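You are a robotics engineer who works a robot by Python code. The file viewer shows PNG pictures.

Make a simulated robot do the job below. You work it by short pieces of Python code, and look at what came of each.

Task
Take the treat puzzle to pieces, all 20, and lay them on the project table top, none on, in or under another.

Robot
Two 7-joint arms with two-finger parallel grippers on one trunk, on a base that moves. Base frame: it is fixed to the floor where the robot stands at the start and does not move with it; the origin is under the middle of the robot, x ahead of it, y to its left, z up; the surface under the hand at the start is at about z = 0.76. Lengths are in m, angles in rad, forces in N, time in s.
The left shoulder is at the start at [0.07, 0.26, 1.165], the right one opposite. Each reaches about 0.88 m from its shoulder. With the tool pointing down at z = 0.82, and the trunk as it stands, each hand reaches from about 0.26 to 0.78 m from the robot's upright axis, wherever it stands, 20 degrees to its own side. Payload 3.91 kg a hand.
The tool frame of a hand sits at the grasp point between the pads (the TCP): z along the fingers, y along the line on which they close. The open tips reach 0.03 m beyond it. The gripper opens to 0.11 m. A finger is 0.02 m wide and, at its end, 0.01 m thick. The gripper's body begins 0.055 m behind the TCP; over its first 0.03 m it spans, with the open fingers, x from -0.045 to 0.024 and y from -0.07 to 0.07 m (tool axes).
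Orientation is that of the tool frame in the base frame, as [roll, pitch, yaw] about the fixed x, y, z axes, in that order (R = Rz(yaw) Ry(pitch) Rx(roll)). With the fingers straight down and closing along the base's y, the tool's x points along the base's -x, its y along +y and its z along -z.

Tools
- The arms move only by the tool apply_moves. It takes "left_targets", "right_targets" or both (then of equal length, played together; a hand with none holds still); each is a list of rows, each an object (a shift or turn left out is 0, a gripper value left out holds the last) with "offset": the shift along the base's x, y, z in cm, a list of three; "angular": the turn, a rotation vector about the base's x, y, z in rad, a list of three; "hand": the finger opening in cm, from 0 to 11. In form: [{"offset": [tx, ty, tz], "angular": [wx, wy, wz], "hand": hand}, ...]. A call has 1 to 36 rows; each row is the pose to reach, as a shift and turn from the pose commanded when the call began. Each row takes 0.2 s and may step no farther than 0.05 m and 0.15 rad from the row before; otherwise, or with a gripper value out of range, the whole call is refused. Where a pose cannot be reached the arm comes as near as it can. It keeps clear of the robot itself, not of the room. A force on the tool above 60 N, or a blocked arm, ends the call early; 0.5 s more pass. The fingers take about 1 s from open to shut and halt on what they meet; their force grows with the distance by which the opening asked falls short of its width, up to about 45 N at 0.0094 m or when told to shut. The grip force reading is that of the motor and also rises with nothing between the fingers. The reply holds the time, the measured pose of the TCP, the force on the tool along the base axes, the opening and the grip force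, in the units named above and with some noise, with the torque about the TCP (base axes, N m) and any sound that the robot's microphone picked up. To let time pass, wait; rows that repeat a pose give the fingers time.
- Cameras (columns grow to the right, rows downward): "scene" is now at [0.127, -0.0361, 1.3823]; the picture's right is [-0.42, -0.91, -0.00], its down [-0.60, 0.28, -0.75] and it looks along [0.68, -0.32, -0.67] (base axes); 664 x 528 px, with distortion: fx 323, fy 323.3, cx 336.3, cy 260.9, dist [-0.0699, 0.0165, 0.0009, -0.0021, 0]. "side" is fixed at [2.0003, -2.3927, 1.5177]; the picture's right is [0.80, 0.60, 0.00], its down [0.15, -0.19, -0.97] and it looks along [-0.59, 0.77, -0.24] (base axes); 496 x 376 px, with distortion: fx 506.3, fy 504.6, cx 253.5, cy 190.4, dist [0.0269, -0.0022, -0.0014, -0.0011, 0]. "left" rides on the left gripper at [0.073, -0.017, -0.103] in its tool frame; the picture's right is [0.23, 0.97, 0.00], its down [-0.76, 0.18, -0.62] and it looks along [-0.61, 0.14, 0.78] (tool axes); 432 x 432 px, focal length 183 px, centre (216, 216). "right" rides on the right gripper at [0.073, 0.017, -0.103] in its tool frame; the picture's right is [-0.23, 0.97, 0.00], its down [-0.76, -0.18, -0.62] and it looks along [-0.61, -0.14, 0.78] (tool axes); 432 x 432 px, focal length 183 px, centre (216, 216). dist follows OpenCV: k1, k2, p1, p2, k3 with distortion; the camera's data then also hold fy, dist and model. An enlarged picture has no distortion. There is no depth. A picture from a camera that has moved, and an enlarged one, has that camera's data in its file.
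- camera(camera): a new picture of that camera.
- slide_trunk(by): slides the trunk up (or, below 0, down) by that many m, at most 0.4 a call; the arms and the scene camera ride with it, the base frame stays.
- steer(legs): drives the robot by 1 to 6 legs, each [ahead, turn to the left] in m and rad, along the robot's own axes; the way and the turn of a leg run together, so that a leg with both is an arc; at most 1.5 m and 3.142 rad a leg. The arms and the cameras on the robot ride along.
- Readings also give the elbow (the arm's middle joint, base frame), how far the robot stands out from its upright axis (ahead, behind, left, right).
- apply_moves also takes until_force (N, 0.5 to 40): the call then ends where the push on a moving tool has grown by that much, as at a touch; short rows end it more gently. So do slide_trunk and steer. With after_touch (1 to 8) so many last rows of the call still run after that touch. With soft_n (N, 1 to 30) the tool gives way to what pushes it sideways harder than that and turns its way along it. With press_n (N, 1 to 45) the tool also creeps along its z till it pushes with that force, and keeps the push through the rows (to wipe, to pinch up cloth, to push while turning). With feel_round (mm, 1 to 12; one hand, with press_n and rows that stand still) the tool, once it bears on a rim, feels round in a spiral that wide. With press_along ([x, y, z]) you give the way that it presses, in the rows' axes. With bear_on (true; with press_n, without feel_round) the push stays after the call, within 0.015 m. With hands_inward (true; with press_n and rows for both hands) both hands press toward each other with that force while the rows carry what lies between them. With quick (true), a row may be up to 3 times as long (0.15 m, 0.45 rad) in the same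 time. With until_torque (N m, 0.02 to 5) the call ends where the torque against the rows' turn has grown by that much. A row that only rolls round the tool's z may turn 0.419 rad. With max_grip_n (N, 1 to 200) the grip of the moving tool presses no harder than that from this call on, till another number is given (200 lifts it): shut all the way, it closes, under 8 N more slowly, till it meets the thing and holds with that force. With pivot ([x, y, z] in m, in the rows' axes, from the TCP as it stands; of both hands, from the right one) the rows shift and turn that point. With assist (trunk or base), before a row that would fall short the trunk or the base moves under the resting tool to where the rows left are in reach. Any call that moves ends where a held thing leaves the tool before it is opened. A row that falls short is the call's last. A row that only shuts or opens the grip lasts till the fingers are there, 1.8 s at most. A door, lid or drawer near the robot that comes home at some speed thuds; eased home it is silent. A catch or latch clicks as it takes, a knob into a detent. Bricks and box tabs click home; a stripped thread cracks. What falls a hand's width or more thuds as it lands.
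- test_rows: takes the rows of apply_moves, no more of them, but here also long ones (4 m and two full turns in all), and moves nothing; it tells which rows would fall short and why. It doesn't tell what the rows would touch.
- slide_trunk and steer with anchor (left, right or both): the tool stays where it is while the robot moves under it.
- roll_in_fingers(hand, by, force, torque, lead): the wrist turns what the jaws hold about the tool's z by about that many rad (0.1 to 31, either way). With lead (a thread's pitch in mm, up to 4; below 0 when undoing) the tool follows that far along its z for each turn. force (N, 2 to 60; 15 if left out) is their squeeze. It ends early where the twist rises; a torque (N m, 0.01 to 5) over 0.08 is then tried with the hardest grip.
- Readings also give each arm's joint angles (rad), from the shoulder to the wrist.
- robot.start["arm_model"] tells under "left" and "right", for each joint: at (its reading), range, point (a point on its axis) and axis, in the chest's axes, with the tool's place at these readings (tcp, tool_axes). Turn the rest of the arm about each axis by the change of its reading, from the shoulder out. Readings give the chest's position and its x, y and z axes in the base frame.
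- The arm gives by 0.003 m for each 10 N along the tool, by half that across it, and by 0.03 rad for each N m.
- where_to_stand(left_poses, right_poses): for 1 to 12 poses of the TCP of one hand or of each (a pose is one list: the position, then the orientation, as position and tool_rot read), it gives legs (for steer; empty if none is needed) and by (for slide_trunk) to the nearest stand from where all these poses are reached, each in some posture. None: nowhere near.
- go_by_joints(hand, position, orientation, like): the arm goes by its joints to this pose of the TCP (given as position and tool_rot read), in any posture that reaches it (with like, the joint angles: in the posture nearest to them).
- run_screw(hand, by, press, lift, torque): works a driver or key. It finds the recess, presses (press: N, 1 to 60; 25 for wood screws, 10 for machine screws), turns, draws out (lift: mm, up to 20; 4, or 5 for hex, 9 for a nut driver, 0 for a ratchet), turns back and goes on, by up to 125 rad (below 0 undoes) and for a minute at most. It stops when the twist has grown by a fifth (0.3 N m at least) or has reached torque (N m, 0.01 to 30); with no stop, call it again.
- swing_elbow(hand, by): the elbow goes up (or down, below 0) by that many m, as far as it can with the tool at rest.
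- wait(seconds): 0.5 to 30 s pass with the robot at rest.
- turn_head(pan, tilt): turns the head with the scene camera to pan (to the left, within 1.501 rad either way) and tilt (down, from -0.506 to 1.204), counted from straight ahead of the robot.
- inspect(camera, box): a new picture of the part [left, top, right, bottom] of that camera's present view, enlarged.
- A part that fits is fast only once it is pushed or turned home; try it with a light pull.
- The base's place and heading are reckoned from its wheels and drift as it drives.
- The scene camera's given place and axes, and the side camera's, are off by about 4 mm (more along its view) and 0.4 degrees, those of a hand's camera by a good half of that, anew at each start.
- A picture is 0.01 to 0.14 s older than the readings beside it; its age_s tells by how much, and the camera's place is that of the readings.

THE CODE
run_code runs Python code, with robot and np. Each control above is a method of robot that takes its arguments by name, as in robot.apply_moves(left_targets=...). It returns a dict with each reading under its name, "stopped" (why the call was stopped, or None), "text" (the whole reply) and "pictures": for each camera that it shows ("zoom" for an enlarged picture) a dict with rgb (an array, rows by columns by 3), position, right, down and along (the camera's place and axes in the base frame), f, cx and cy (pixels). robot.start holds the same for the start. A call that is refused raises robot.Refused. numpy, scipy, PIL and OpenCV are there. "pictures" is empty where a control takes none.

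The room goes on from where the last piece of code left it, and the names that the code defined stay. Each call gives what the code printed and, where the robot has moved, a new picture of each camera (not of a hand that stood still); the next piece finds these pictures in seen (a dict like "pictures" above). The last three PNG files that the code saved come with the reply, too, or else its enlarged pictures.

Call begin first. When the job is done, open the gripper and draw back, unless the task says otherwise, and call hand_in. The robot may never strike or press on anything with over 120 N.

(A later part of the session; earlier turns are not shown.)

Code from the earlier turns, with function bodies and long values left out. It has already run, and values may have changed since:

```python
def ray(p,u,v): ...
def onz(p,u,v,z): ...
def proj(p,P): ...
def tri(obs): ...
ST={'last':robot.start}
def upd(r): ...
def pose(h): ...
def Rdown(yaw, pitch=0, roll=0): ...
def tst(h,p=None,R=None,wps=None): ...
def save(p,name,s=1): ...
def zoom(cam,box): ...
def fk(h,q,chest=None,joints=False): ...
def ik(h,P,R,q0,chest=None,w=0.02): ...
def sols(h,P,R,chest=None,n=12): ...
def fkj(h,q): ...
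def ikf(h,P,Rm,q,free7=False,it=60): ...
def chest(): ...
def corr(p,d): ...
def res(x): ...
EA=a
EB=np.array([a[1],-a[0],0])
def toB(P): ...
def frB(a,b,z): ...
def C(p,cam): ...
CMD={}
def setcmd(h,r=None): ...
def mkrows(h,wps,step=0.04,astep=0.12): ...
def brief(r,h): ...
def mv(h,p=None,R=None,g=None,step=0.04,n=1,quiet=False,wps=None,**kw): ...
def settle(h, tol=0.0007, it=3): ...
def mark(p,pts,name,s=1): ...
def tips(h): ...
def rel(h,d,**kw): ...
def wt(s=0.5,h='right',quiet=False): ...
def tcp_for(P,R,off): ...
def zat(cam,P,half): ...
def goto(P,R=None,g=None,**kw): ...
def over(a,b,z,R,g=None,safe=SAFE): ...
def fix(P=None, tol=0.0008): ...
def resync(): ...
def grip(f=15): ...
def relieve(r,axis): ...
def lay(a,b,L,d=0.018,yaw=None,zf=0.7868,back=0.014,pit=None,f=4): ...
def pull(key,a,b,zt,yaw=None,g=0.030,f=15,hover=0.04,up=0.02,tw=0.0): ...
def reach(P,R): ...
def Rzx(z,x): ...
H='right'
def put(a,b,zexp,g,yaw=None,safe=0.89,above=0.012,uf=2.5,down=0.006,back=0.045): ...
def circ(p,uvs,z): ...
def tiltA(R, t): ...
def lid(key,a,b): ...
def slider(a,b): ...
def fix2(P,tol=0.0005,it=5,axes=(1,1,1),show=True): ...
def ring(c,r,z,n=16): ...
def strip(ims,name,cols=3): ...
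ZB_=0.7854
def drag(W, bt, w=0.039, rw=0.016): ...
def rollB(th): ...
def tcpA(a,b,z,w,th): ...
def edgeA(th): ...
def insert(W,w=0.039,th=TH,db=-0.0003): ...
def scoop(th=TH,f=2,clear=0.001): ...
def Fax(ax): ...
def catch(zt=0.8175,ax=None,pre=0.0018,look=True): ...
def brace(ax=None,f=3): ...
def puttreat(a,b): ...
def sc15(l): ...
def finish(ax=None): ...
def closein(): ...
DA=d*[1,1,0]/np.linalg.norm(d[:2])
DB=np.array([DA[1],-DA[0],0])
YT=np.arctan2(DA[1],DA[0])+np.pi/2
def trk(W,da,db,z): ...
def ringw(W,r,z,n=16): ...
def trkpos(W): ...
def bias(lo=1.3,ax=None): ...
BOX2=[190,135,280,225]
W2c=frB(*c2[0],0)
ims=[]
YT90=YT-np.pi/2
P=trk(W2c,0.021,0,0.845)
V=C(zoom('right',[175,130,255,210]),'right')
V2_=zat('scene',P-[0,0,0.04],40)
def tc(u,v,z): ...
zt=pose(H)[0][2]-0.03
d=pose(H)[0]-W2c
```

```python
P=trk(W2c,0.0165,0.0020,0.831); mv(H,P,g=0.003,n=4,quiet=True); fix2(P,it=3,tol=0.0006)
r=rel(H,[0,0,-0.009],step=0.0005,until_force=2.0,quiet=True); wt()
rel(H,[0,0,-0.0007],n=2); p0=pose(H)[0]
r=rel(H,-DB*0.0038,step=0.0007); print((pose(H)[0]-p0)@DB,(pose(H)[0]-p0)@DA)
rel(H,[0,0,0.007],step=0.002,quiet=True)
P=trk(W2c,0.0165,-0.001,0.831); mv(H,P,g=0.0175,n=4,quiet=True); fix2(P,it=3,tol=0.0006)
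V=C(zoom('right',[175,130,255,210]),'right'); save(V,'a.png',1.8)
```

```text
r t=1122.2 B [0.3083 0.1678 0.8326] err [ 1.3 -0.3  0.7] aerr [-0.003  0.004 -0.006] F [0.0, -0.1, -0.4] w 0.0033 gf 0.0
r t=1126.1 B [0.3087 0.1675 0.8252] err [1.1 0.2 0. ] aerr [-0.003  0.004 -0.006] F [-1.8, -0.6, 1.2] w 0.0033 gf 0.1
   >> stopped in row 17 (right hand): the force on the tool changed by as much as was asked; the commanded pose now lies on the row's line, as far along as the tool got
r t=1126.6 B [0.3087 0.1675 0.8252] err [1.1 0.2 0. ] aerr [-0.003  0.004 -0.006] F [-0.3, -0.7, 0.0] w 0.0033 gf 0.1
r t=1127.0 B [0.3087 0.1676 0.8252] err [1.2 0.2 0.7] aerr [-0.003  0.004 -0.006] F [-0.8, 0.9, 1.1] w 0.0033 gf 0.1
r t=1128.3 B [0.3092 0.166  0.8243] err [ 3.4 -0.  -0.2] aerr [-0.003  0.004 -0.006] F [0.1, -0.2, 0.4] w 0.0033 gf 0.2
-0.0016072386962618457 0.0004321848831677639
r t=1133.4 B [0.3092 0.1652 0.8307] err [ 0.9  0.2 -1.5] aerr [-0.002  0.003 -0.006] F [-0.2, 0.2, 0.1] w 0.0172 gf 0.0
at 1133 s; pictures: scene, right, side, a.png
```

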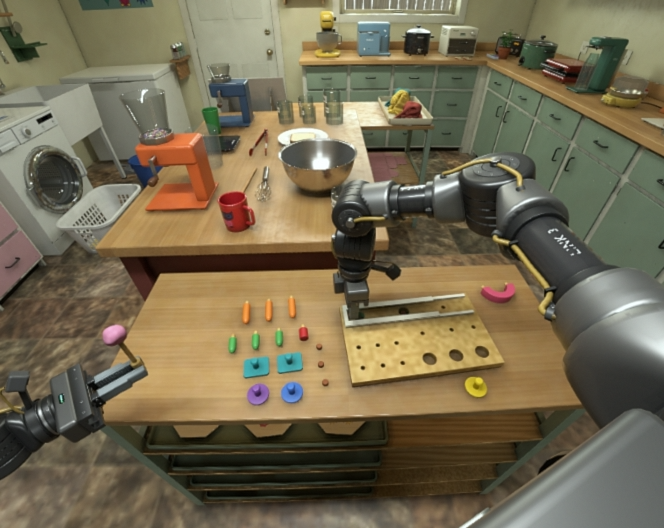

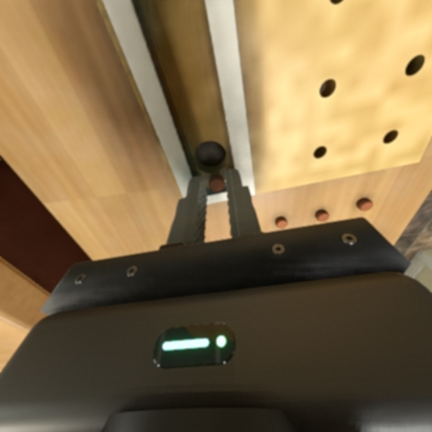

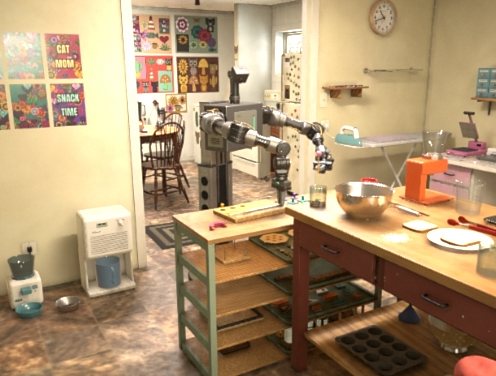

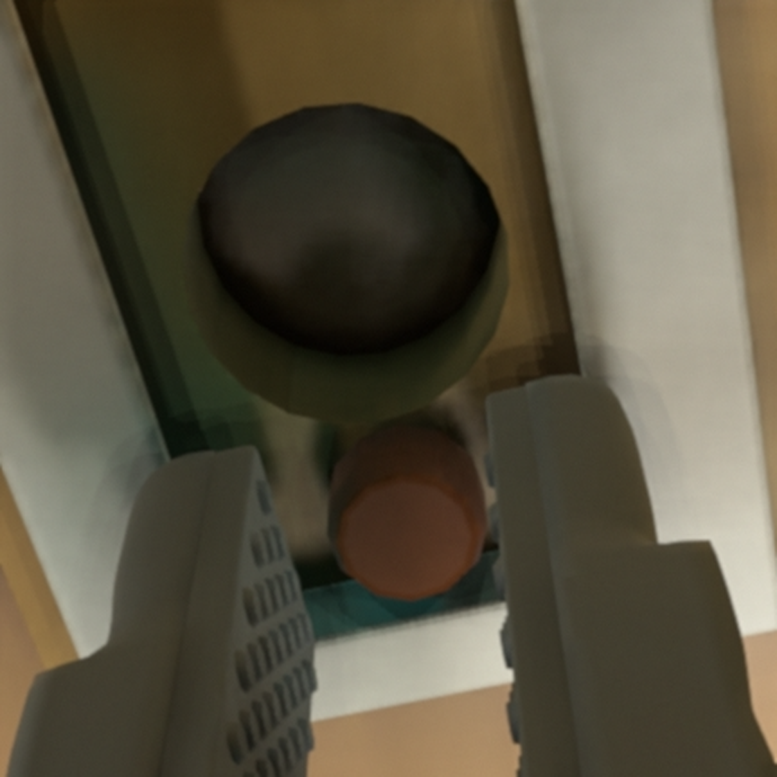

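```python
zt=pose(H)[0][2]-0.03
ta,tb=tc(256,446,zt),tc(487,395,zt); l1,l2=tc(169,460,0.7955),tc(581,375,0.7955); tr=tc(409,538,0.795)
print(ta,tb,l1,l2,tr,tc(400,620,0.7955))
dc=((l1[1]+l2[1])/2*0.6+tr[1]*0.4)-(ta[1]+tb[1])/2; print(dc)
P=pose(H)[0]+DB*dc; P[2]=0.828; mv(H,CMD[H][0]+DB*dc+[0,0,-0.002],n=2,quiet=True); fix2(P,it=3,tol=0.0005,axes=(1,1,0))
r=rel(H,[0,0,0.8175-CMD[H][0][2]],step=0.0005,until_force=3.0,quiet=True); wt()
V=C(zoom('right',[175,130,255,210]),'right'); save(V,'a.png',1.5)
```

```text
[0.0075 0.0079] [ 0.0075 -0.0114] [0.0094 0.0164] [ 0.01   -0.0191] [ 0.0218 -0.0018] [0.0295 0.0009]
0.00024261643392011682
r t=1136.5 B [0.3089 0.165  0.83  ] err [ 1.4  0.3 -0.2] aerr [-0.002  0.003 -0.006] F [0.0, -0.4, -0.4] w 0.0172 gf 0.0
r t=1139.8 B [0.3084 0.1656 0.8248] err [ 1.8 -0.3  0. ] aerr [-0.002  0.003 -0.006] F [-0.4, -0.3, 0.3] w 0.0172 gf 0.1
   >> stopped in row 14 (right hand): the force on the tool changed by as much as was asked; the commanded pose now lies on the row's line, as far along as the tool got
r t=1140.3 B [0.3084 0.1657 0.8248] err [ 1.9 -0.3  0. ] aerr [-0.002  0.003 -0.006] F [-0.7, -0.3, 1.5] w 0.0172 gf 0.0
at 1140 s; pictures: scene, right, side, a.png
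```

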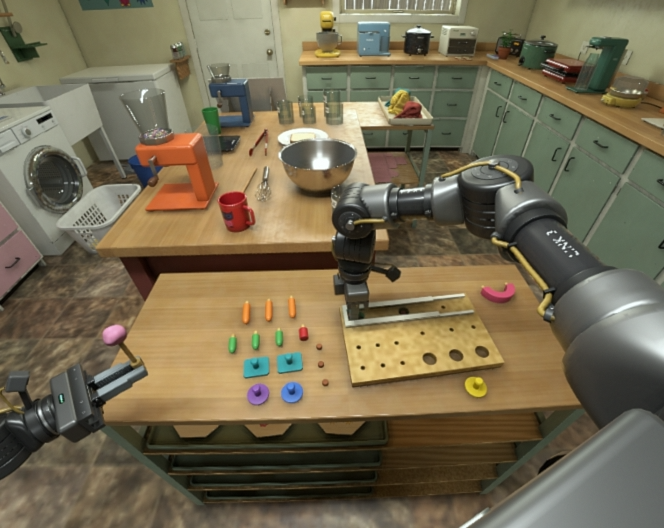

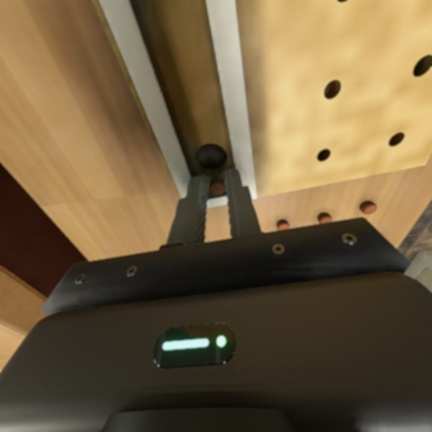

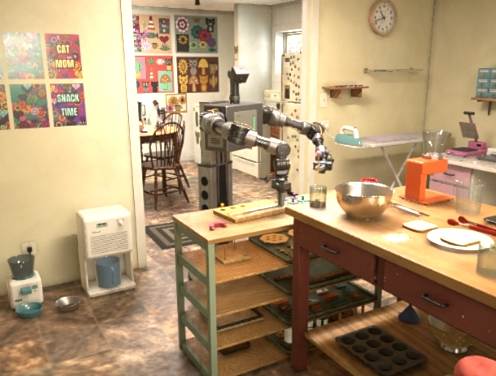

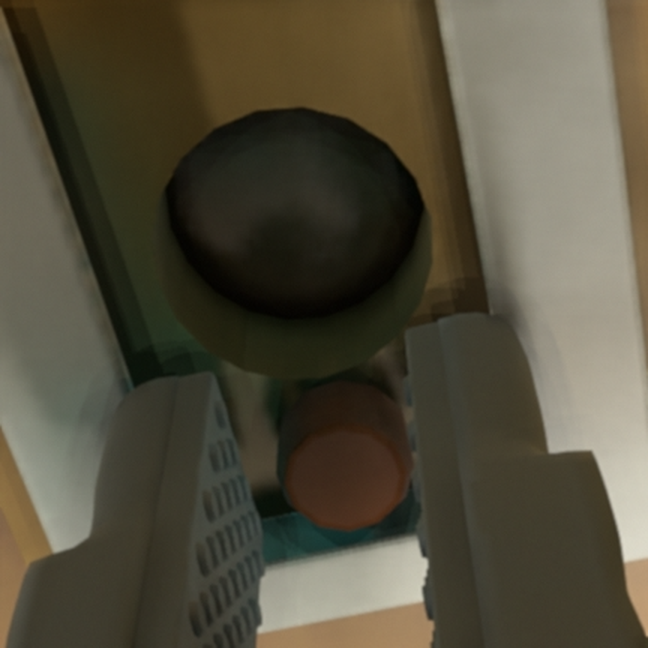

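```python
rel(H,np.array([0,0,0.004])-DA*0.0008-DB*0.0003,n=3,quiet=True)
mv(H,g=0.022,n=3,quiet=True); mv(H,g=0.0152,n=4,quiet=True); wt()
r=rel(H,[0,0,0.8175-CMD[H][0][2]],step=0.0005,until_force=3.0,quiet=True); wt()
V=C(zoom('right',[175,130,255,210]),'right'); save(V,'a.png',1.5)
```

```text
r t=1144.0 B [0.3076 0.1647 0.8284] err [ 1.2 -0.1 -0.4] aerr [-0.002  0.003 -0.006] F [-0.3, 1.2, -0.3] w 0.0158 gf 0.0
r t=1146.6 B [0.3086 0.1647 0.8257] err [1.5 0.8 0. ] aerr [-0.002  0.003 -0.006] F [0.4, -0.5, -0.3] w 0.0158 gf 0.0
   >> stopped in row 11 (right hand): the force on the tool changed by as much as was asked; the commanded pose now lies on the row's line, as far along as the tool got
r t=1147.1 B [0.3086 0.1647 0.8257] err [1.5 0.8 0. ] aerr [-0.002  0.003 -0.006] F [-0.5, -1.3, 1.2] w 0.0158 gf 0.0
at 1147 s; pictures: scene, side, a.png
```

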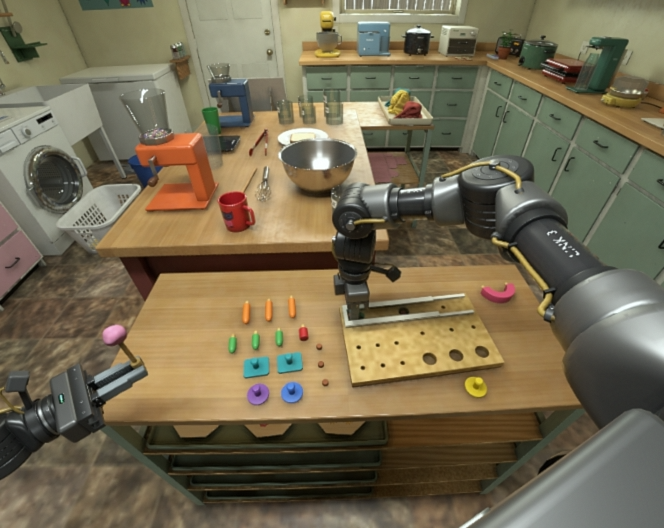

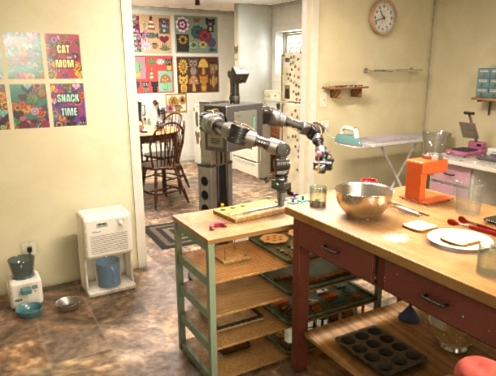

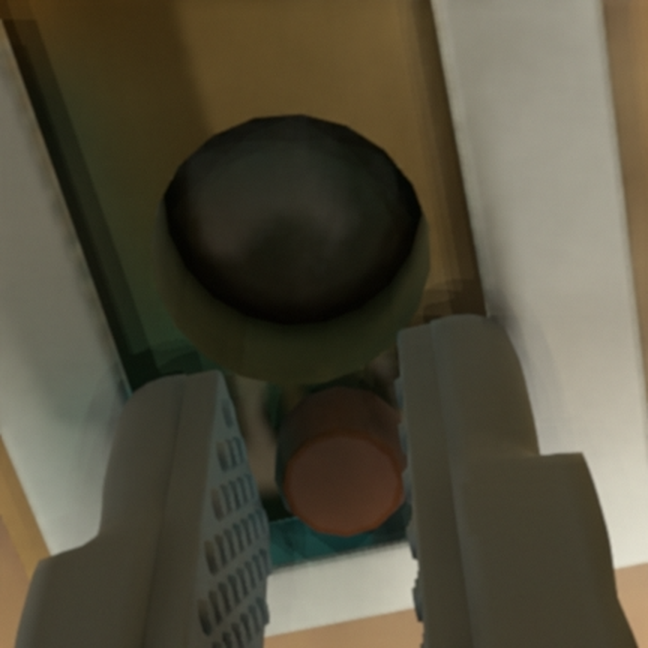

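```python
pm=pose(H)[0]; P=pm-DA*0.0025-DB*0.0004; P[2]=0.8285
mv(H,CMD[H][0]-DA*0.0025-DB*0.0004+[0,0,0.003],n=3,quiet=True); fix2(P,it=3,tol=0.0005,axes=(1,1,0))
r=rel(H,[0,0,0.8175-CMD[H][0][2]],step=0.0005,until_force=3.0,quiet=True); wt()
V=C(zoom('right',[175,130,255,210]),'right'); save(V,'a.png',1.5)
V2_=zat('scene',pose(H)[0]-[0,0,0.03],35); save(V2_,'b.png')
```

```text
r t=1151.5 B [0.3057 0.1648 0.8286] err [ 1.4  0.4 -0.1] aerr [-0.002  0.003 -0.006] F [0.4, -0.4, -0.6] w 0.0158 gf 0.0
r t=1153.7 B [0.305  0.1646 0.8252] err [ 1.1 -0.2  0. ] aerr [-0.002  0.003 -0.006] F [0.2, 0.5, 0.4] w 0.0158 gf 0.0
   >> stopped in row 8 (right hand): the force on the tool changed by as much as was asked; the commanded pose now lies on the row's line, as far along as the tool got
r t=1154.2 B [0.305  0.1646 0.8252] err [ 1.1 -0.2  0. ] aerr [-0.002  0.003 -0.006] F [0.2, -0.2, 1.4] w 0.0158 gf 0.1
at 1154 s; pictures: scene, side, a.png, b.png
```

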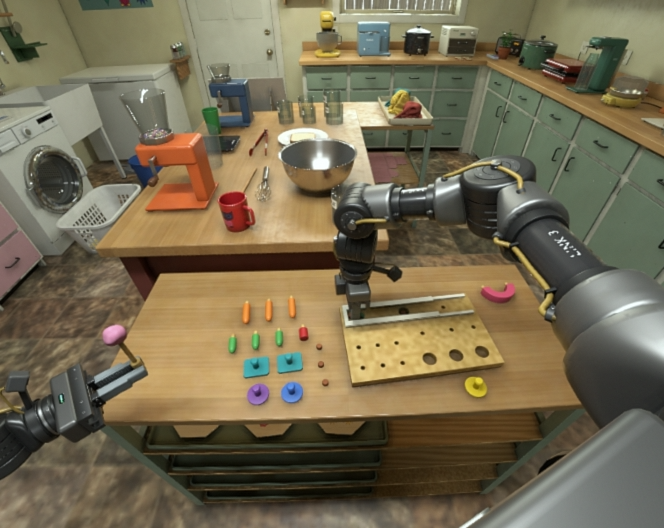

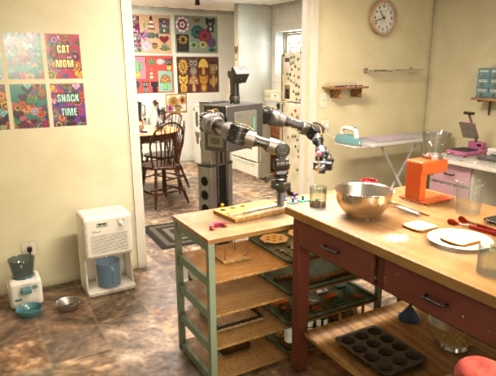

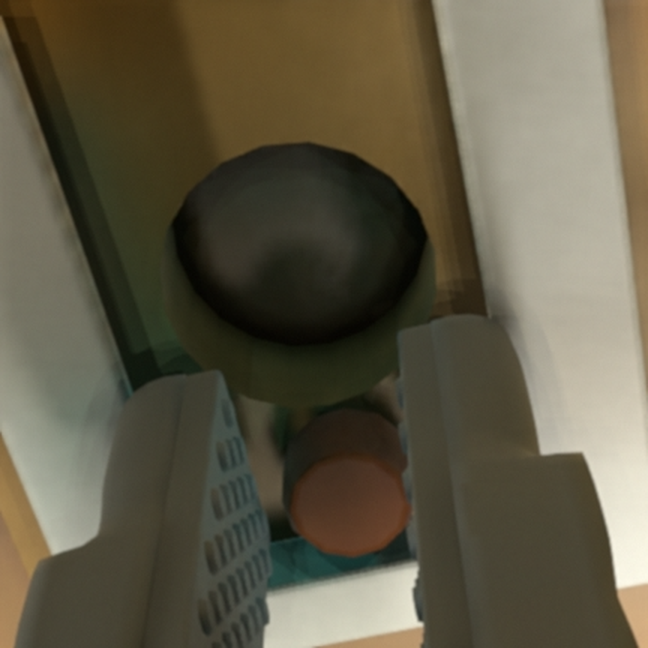

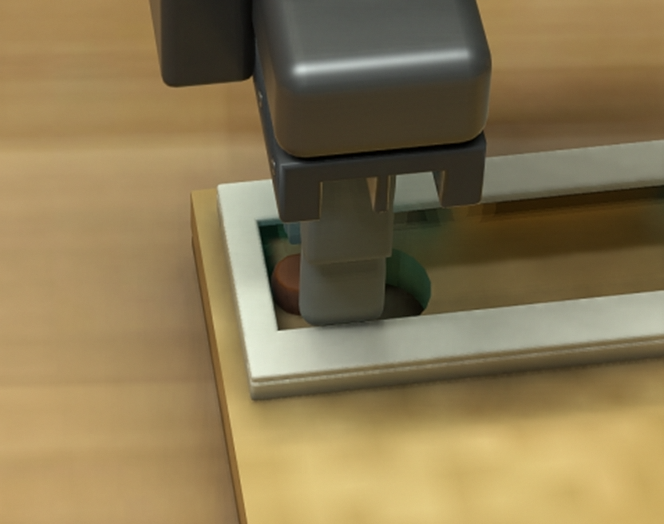

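```python
mv(H,CMD[H][0]+DA*0.003-DB*0.0012+[0,0,0.004],n=3,quiet=True); mv(H,g=0.005,n=3,quiet=True)
rel(H,DB*0.0006,n=2,quiet=True)
r=rel(H,[0,0,-0.008],step=0.0005,until_force=2.0,quiet=True); wt()
rel(H,[0,0,-0.0007],n=2); p0=pose(H)[0]
i0=zoom('right',[175,130,255,210])
r=rel(H,DB*0.0016,step=0.0004); wt(); print((pose(H)[0]-p0)@DB,(pose(H)[0]-p0)@DA)
i1=zoom('right',[175,130,255,210]); strip([i0,i1],'b.png',2)
rel(H,[0,0,0.004],step=0.002,quiet=True); mv(H,g=0.0155,n=4,quiet=True); wt()
V=C(zoom('right',[175,130,255,210]),'right'); save(V,'a.png',1.8)
```

```text
r t=1160.2 B [0.3089 0.164  0.8239] err [1.2 0.6 0. ] aerr [-0.002  0.003 -0.006] F [0.4, -0.6, 0.5] w 0.0035 gf 0.0
   >> stopped in row 11 (right hand): the force on the tool changed by as much as was asked; the commanded pose now lies on the row's line, as far along as the tool got
r t=1160.7 B [0.309  0.164  0.8239] err [1.2 0.7 0. ] aerr [-0.002  0.003 -0.006] F [-0.1, -0.2, 1.5] w 0.0035 gf 0.1
r t=1161.2 B [0.3089 0.164  0.8239] err [1.2 0.6 0.7] aerr [-0.002  0.003 -0.006] F [0.2, 2.0, 3.4] w 0.0035 gf 0.0
r t=1162.2 B [0.3088 0.1652 0.8249] err [0.8 0.7 1.7] aerr [-0.002  0.003 -0.006] F [-0.6, 0.0, 2.7] w 0.0039 gf 0.0
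r t=1162.7 B [0.3088 0.1652 0.8249] err [0.8 0.7 1.7] aerr [-0.002  0.003 -0.006] F [-0.4, 0.0, 2.9] w 0.0039 gf 0.0
0.0011695281670251968 -4.6945356904747345e-05
r t=1165.1 B [0.309  0.1663 0.8282] err [2.  0.6 1. ] aerr [-0.002  0.003 -0.006] F [-0.7, -0.2, 1.3] w 0.0153 gf 0.0
at 1165 s; pictures: scene, side, b.png, a.png
```

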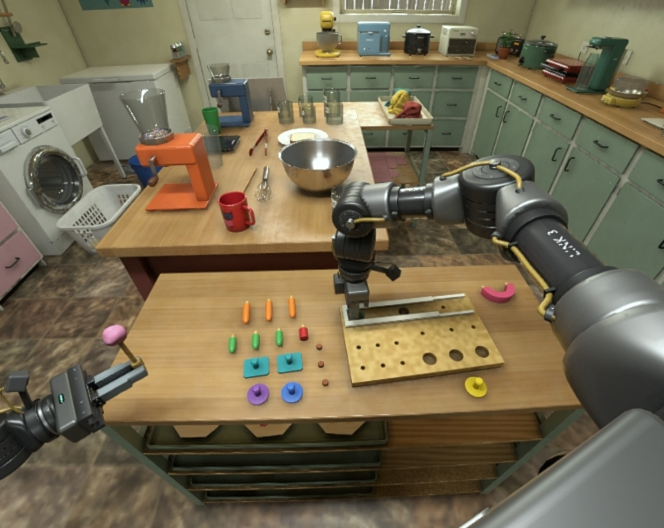

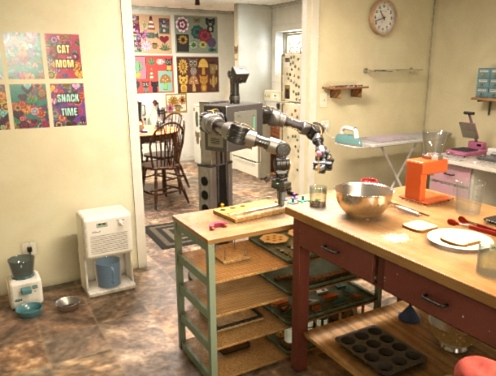

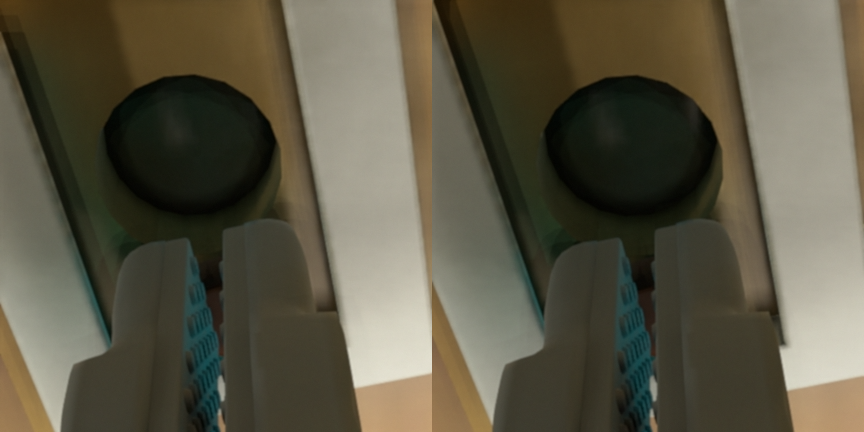

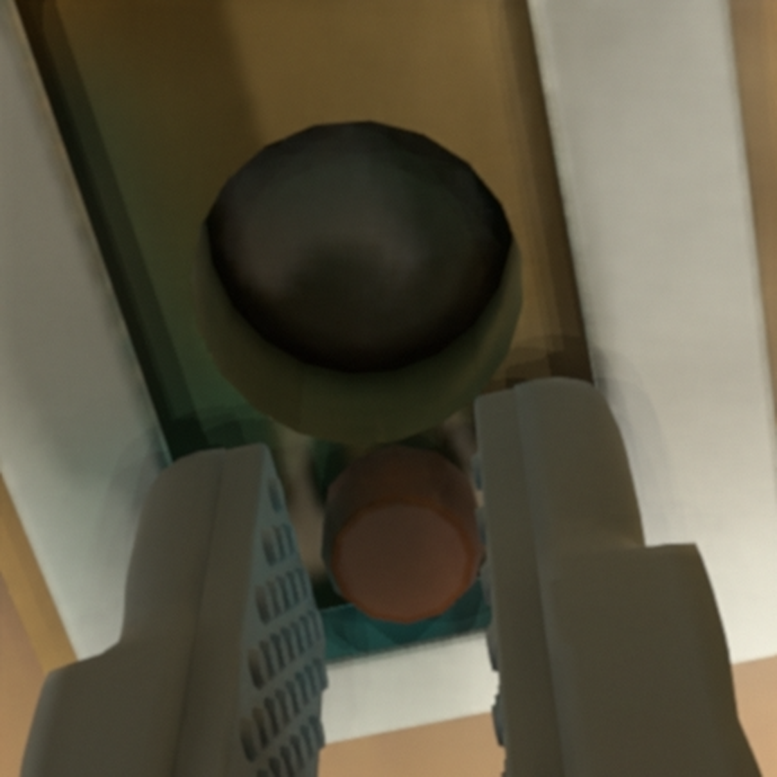

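```python
rel(H,[0,0,0.02],step=0.008,quiet=True)
P=trk(W2c,0.0266,0,0.845); mv(H,P,Rdown(YT),g=0.034,quiet=True)
P[2]=0.830; mv(H,P,step=0.004,quiet=True); fix2(P,it=3,tol=0.0006)
V=C(zoom('right',[165,125,265,225]),'right'); save(V,'a.png',1.8)
```

```text
r t=1173.9 B [0.3189 0.1655 0.8304] err [0.4 0.6 0.7] aerr [-0.001  0.001 -0.002] F [-1.2, 0.9, 0.2] w 0.0341 gf 0.0
at 1174 s; pictures: scene, right, side, a.png
```

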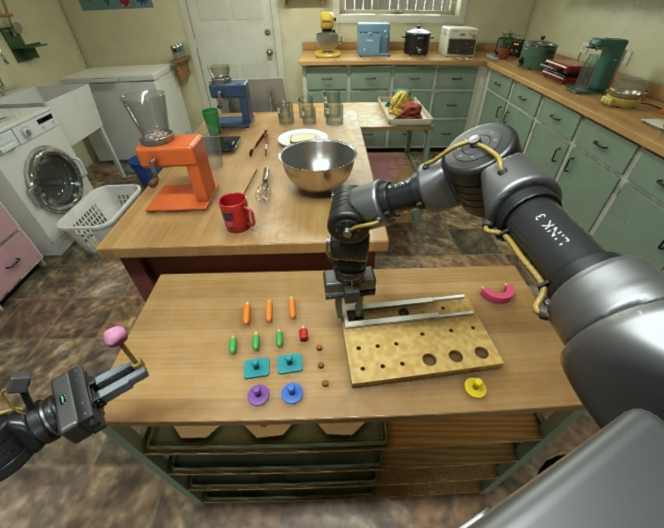

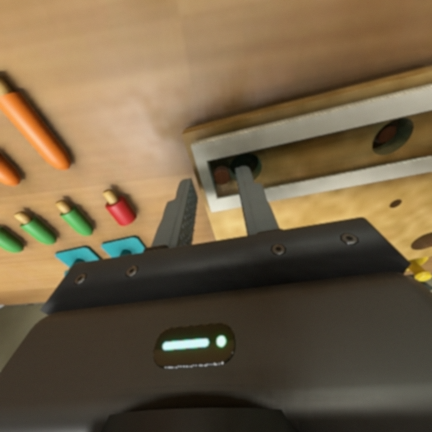

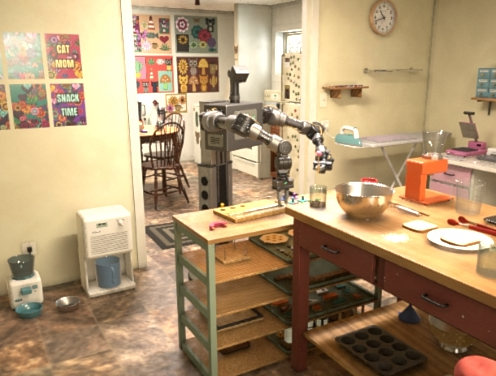

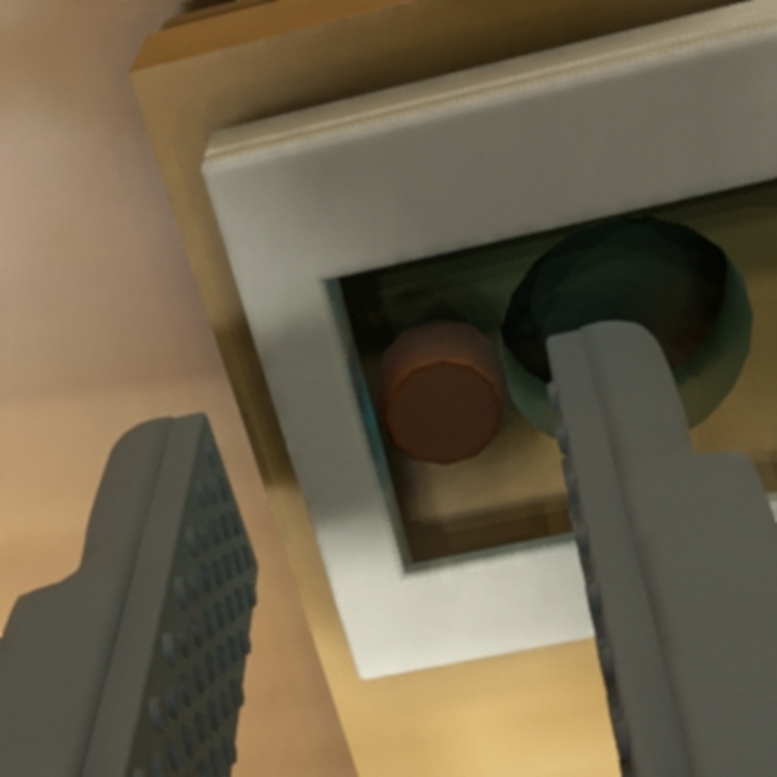

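```python
BOX3=[175,135,265,225]
r=rel(H,[0,0,-0.017],step=0.0006,until_force=2.0,quiet=True); wt()
z=pose(H)[0][2]; assert z<0.8175
rel(H,[0,0,0.8162-z],n=2,quiet=True)
mv(H,g=0.0,n=3,max_grip_n=3); mv(H,g=0.0,n=4,max_grip_n=5)
bias(1.3,-DA)
i0=zoom('right',BOX3)
r=rel(H,[0,0,0.0065],step=0.005); wt()
i1=zoom('right',BOX3); strip([i0,i1],'b.png',2)
```

```text
r t=1180.1 B [0.3194 0.1673 0.8146] err [2.3 0.6 0. ] aerr [-0.001  0.001 -0.002] F [-0.1, 0.0, 1.1] w 0.0341 gf 0.2
   >> stopped in row 28 (right hand): the force on the tool changed by as much as was asked; the commanded pose now lies on the row's line, as far along as the tool got
r t=1180.6 B [0.3192 0.1661 0.8161] err [1.1 0.7 1.5] aerr [-0.001  0.003 -0.   ] F [0.2, -0.4, 0.6] w 0.0341 gf 0.1
r t=1186.7 B [0.3197 0.1664 0.8161] err [1.5 1.1 1.4] aerr [ 0.003  0.001 -0.001] F [1.3, 3.1, -0.3] w 0.0226 gf 5.5
r t=1188.0 B [0.3197 0.1664 0.8161] err [1.5 1.1 1.4] aerr [ 0.003  0.001 -0.001] F [0.7, 1.9, 0.8] w 0.0226 gf 5.9
r t=1189.3 B [0.3197 0.1664 0.8161] err [1.3 0.4 1.4] aerr [ 0.003  0.001 -0.001] F [1.6, 2.9, -2.4] w 0.0227 gf 5.0
r t=1190.6 B [0.3198 0.1664 0.8161] err [ 1.  -0.3  1.4] aerr [-0.001  0.     0.001] F [1.3, -1.2, 0.4] w 0.0226 gf 5.4
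r t=1191.9 B [0.3198 0.1665 0.8162] err [ 0.9 -1.1  1.5] aerr [ 0.001  0.004 -0.   ] F [-0.3, -2.5, -1.1] w 0.0227 gf 5.3
r t=1193.7 B [0.3198 0.1668 0.8198] err [ 1.2 -1.2 -1.4] aerr [ 0.001  0.004 -0.   ] F [-0.2, -2.8, -3.8] w 0.023 gf 6.3
r t=1194.6 B [0.3198 0.1669 0.8202] err [ 1.3 -1.2 -1. ] aerr [ 0.001  0.004 -0.   ] F [-1.5, -2.1, -4.7] w 0.0231 gf 5.8
at 1196 s; pictures: scene, right, left, side, b.png
```

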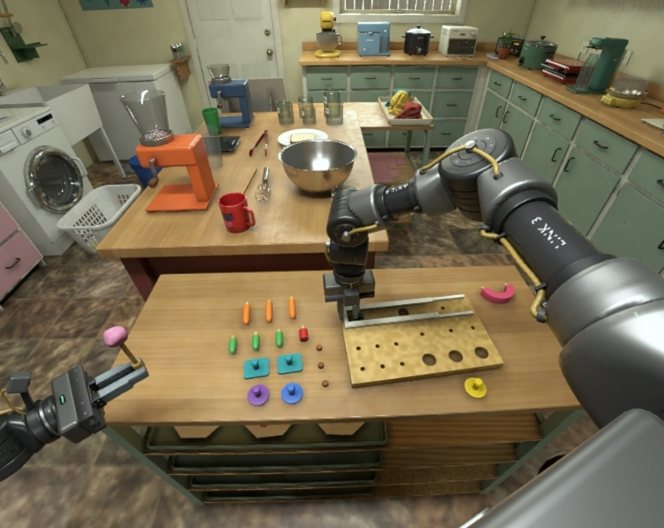

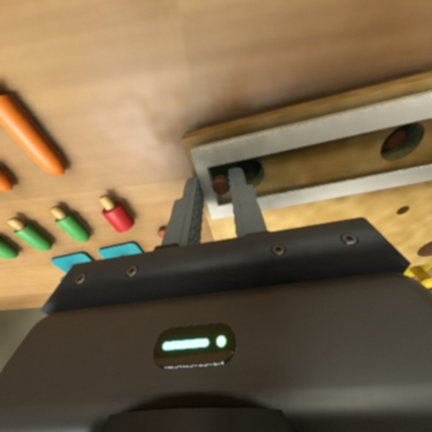

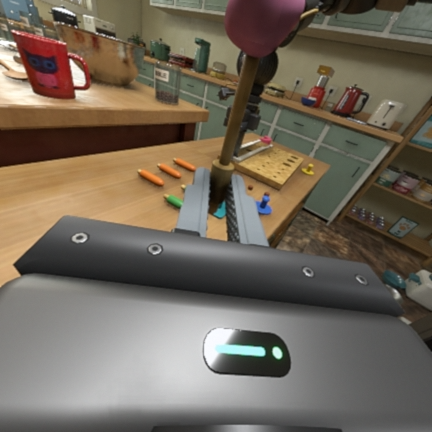

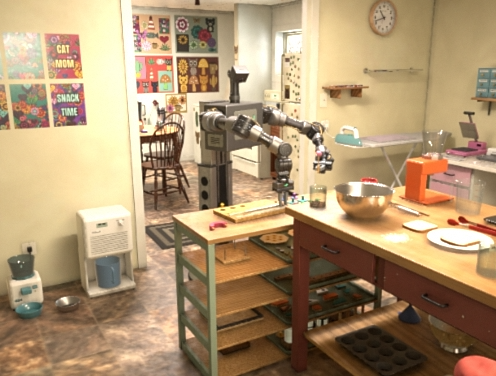

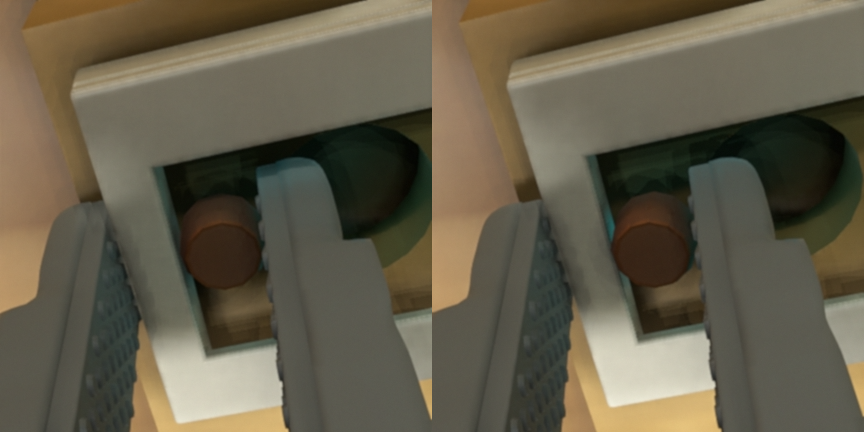

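```python
def closein(ax,box):
    ims=[]
    for i in range(7):
        w=ST['last']['right_grip_width']; gf=ST['last']['right_grasp_force']; F=Fax(ax)
        if w<0.006: print('lost'); return ims,False
        if w<0.017 and gf>abs(F)/2+2.0: return ims,True
        r=mv(H,g=max(w-0.0040,0),n=3,max_grip_n=7); ims.append(zoom('right',box))
    return ims,False
bias(2.8,-DA)
r=rel(H,[0,0,0.8280-CMD[H][0][2]],step=0.04); wt(0.5)
i2=zoom('right',BOX3)
ims,ok=closein(-DA,BOX3); print(ok); strip(([i2]+ims)[-6:],'a.png',3)
```

```text
r t=1198.4 B [0.3201 0.1665 0.8214] err [ 0.8 -1.6  0.2] aerr [-0.002  0.003 -0.   ] F [-0.1, -3.4, -2.5] w 0.023 gf 5.5
r t=1199.9 B [0.318  0.1662 0.8304] err [-0.1 -3.5  2.4] aerr [-0.008 -0.001 -0.007] F [-1.6, -6.0, 1.9] w 0.0162 gf 2.6
r t=1200.8 B [0.318  0.1664 0.8303] err [ 0.1 -3.5  2.3] aerr [-0.005 -0.    -0.008] F [-2.3, -6.2, 2.6] w 0.0158 gf 3.3
r t=1204.1 B [0.3193 0.1668 0.8308] err [ 0.8 -2.4  2.8] aerr [-0.009 -0.002 -0.008] F [0.3, 0.0, -0.4] w 0.0119 gf 0.0
r t=1205.0 B [0.3183 0.1653 0.8318] err [-0.9 -3.   3.8] aerr [-0.009 -0.002 -0.008] F [-0.2, -0.2, -0.3] w 0.0079 gf 0.0
r t=1206.0 B [0.3184 0.1657 0.8315] err [-0.5 -3.   3.5] aerr [-0.009 -0.002 -0.008] F [-0.5, 0.9, -0.2] w 0.0045 gf 0.0
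lost
False
at 1206 s; pictures: scene, right, left, side, a.png
```

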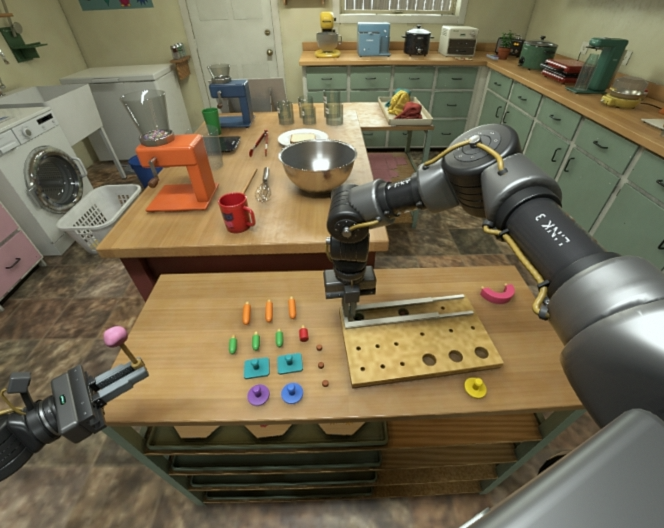

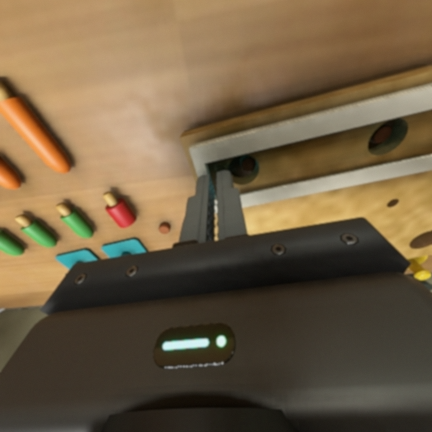

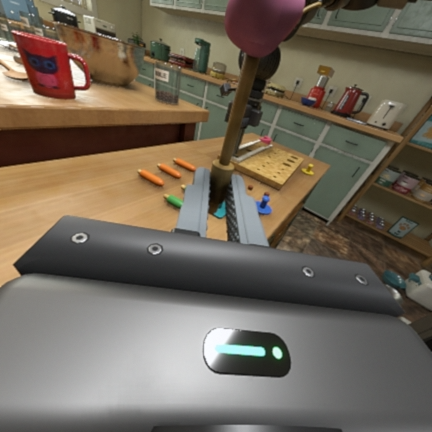

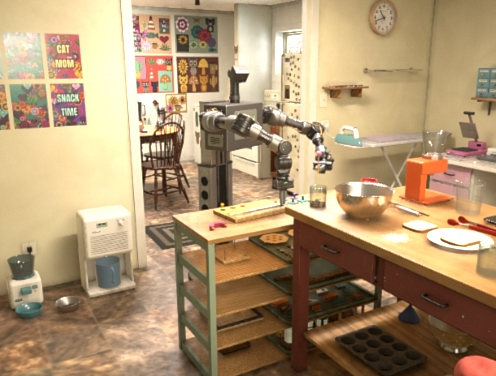

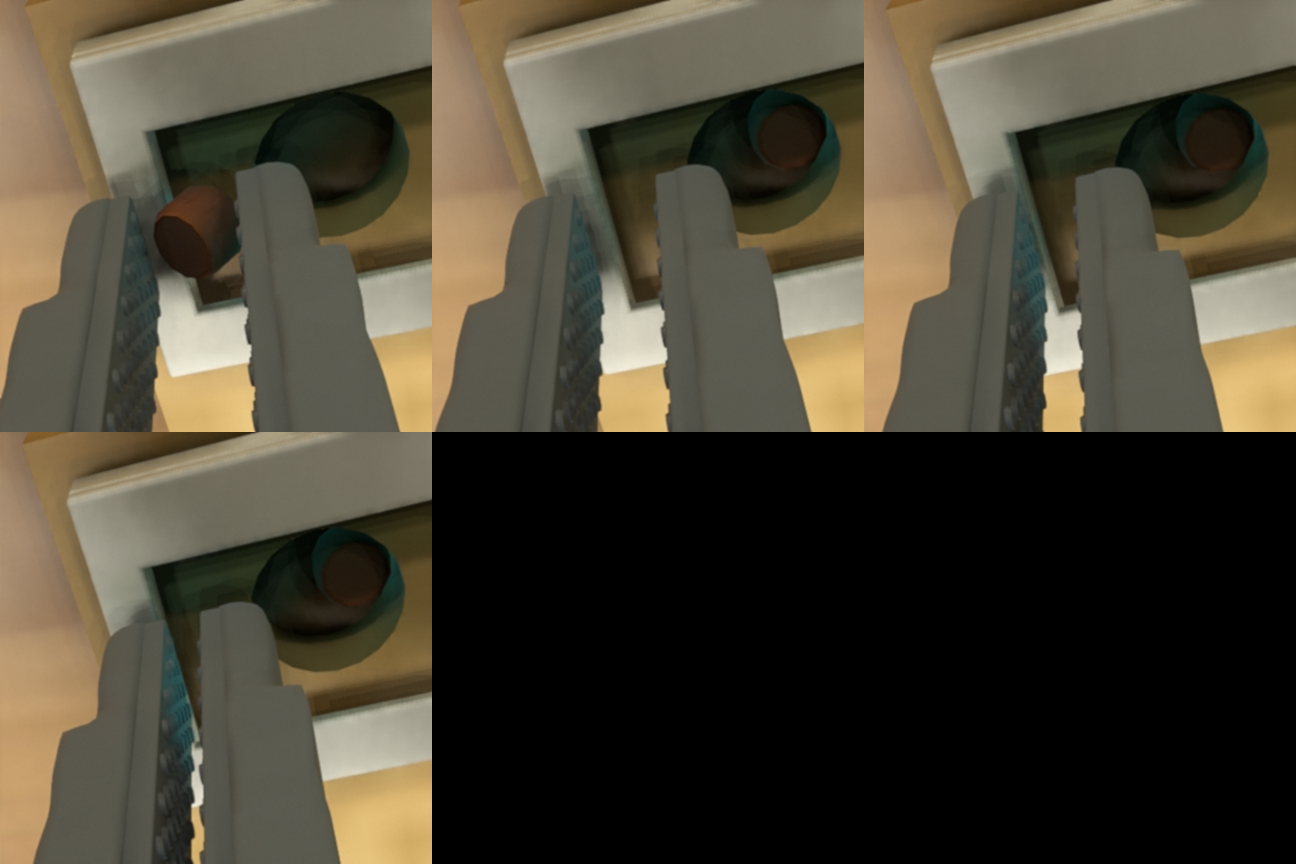

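```python
mv(H,g=0.05,n=3,quiet=True)
rel(H,[0,0,0.03],step=0.008,quiet=True)
mv(H,frB(0.305,0.125,0.86),quiet=True); wt()
U1=zat('right',frB(0.292,0.165,0.78),50); save(U1,'a.png',1.5)
mv(H,frB(0.19,0.12,0.86),quiet=True); wt()
U2=zat('right',frB(0.178,0.16,0.78),50); save(U2,'b.png',1.5)
```

```text
r t=1209.8 B [0.3063 0.1264 0.8615] err [1.6 0.9 1.5] aerr [-0.003 -0.002 -0.002] F [0.8, -0.2, 0.7] w 0.0506 gf 0.1
r t=1211.5 B [0.1917 0.1188 0.8592] err [-0.7  2.  -0.8] aerr [-0.002 -0.    -0.002] F [-0.5, -0.5, 0.0] w 0.0506 gf 0.0
at 1211 s; pictures: scene, right, side, a.png, b.png
```

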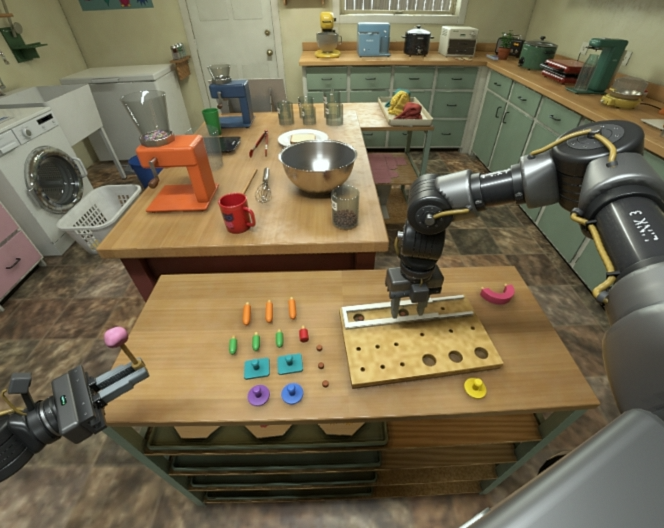

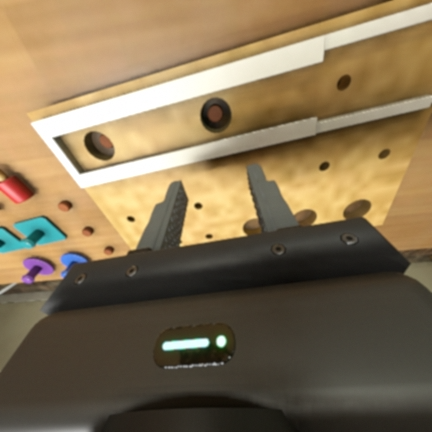

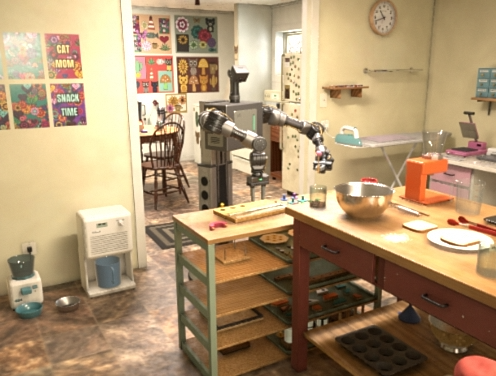

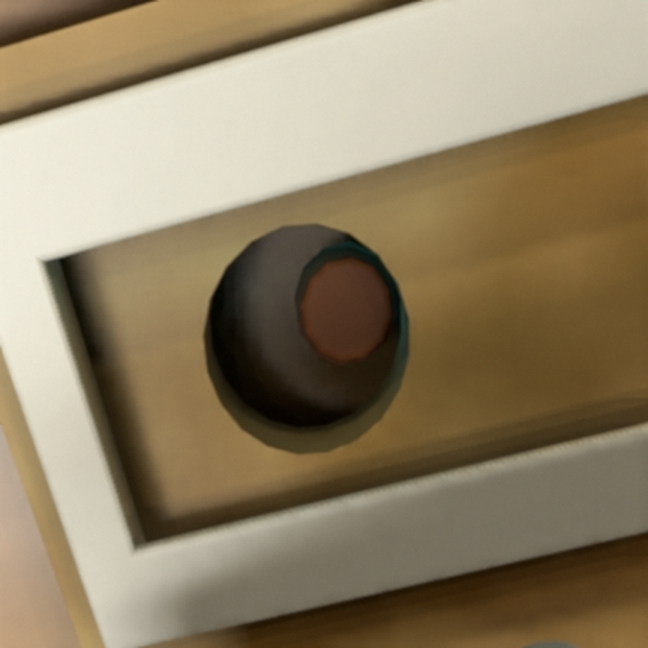

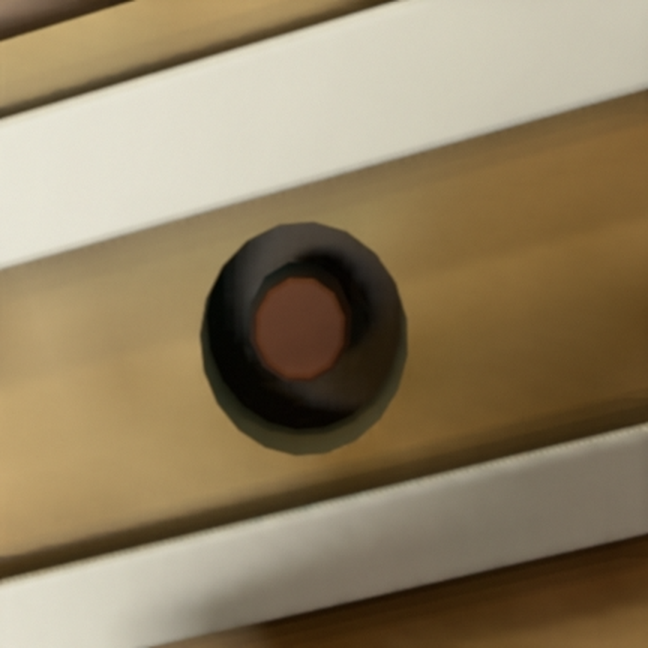

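```python
c2=circ(U1,sc15([(204,338),(305,223),(410,335),(307,453)]),ZB_); c1=circ(U2,sc15([(200,335),(303,222),(408,338),(305,455)]),ZB_)
t2=onz(U1,346/1.5,310/1.5,0.779); t1=onz(U2,300/1.5,328/1.5,0.779); print(c2,c1)
W2m=frB(*c2[0],0); W1m=frB(*c1[0],0)
d=W2m-W1m; print(np.degrees(np.arctan2(d@EB,d@EA)),np.linalg.norm(d),[(t2-W2m)@DA,(t2-W2m)@DB],[(t1-W1m)@DA,(t1-W1m)@DB])
W2c=W2m-DA*0.0015; W1c=W1m-DA*0.0015
w=0.052
P=trk(W2c,0.0008+w/2,0.0002,0.85); mv(H,P,g=w,quiet=True); P[2]=0.8195; mv(H,P,step=0.008,quiet=True); fix2(P,it=3,tol=0.0007); print(trkpos(W2c))
r=rel(H,[0,0,-0.013],step=0.0007,until_force=2.0,quiet=True); wt(); print(trkpos(W2c))
i0=zoom('right',BOX2)
assert pose(H)[0][2]<0.812
rel(H,[0,0,-0.0009],n=2,quiet=True)
r=rel(H,DA*0.008,step=0.001); print(trkpos(W2c))
i1=zoom('right',BOX2)
r=rel(H,[0,0,0.003],step=0.001,quiet=True)
r=rel(H,-DA*0.008,step=0.002); print(trkpos(W2c))
i2=zoom('right',BOX2); strip([i0,i1,i2],'a.png')
```

```text
(array([0.295 , 0.1646]), np.float64(0.02788883166008372)) (array([0.1808, 0.1591]), np.float64(0.027780054368388176))
2.7663138846367197 0.11427258760367155 [np.float64(-0.0060015995939980945), np.float64(0.0017857769223322668)] [np.float64(0.00027741038183692424), np.float64(0.0010445833524045088)]
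r t=1214.4 B [0.3202 0.1662 0.8199] err [ 0.3 -0.2  0.4] aerr [-0.001 -0.004  0.001] F [0.1, 0.6, 0.0] w 0.0525 gf 0.1
[0.0005 0.0006 0.7899]
r t=1218.4 B [0.3199 0.1663 0.8098] err [ 0.3 -0.5  0. ] aerr [-0.002 -0.004  0.001] F [-0.2, -0.6, 1.2] w 0.0525 gf 0.3
   >> stopped in row 17 (right hand): the force on the tool changed by as much as was asked; the commanded pose now lies on the row's line, as far along as the tool got
r t=1218.9 B [0.3214 0.1671 0.8096] err [ 1.5  0.7 -0.2] aerr [-0.002 -0.004  0.001] F [-0.4, 0.2, 0.2] w 0.0525 gf 0.3
[0.0017 0.0014 0.7796]
r t=1221.4 B [0.3283 0.1671 0.8098] err [ 0.9 -0.2  0.9] aerr [-0.002 -0.004  0.001] F [0.7, 0.0, -0.2] w 0.0525 gf 0.1
[0.0087 0.0011 0.7798]
r t=1223.5 B [0.3204 0.1661 0.8119] err [0.3 0.  0. ] aerr [-0.001 -0.004  0.001] F [0.6, 0.3, 0.4] w 0.0525 gf 0.1
[0.0007 0.0005 0.7819]
at 1224 s; pictures: scene, right, side, a.png
```

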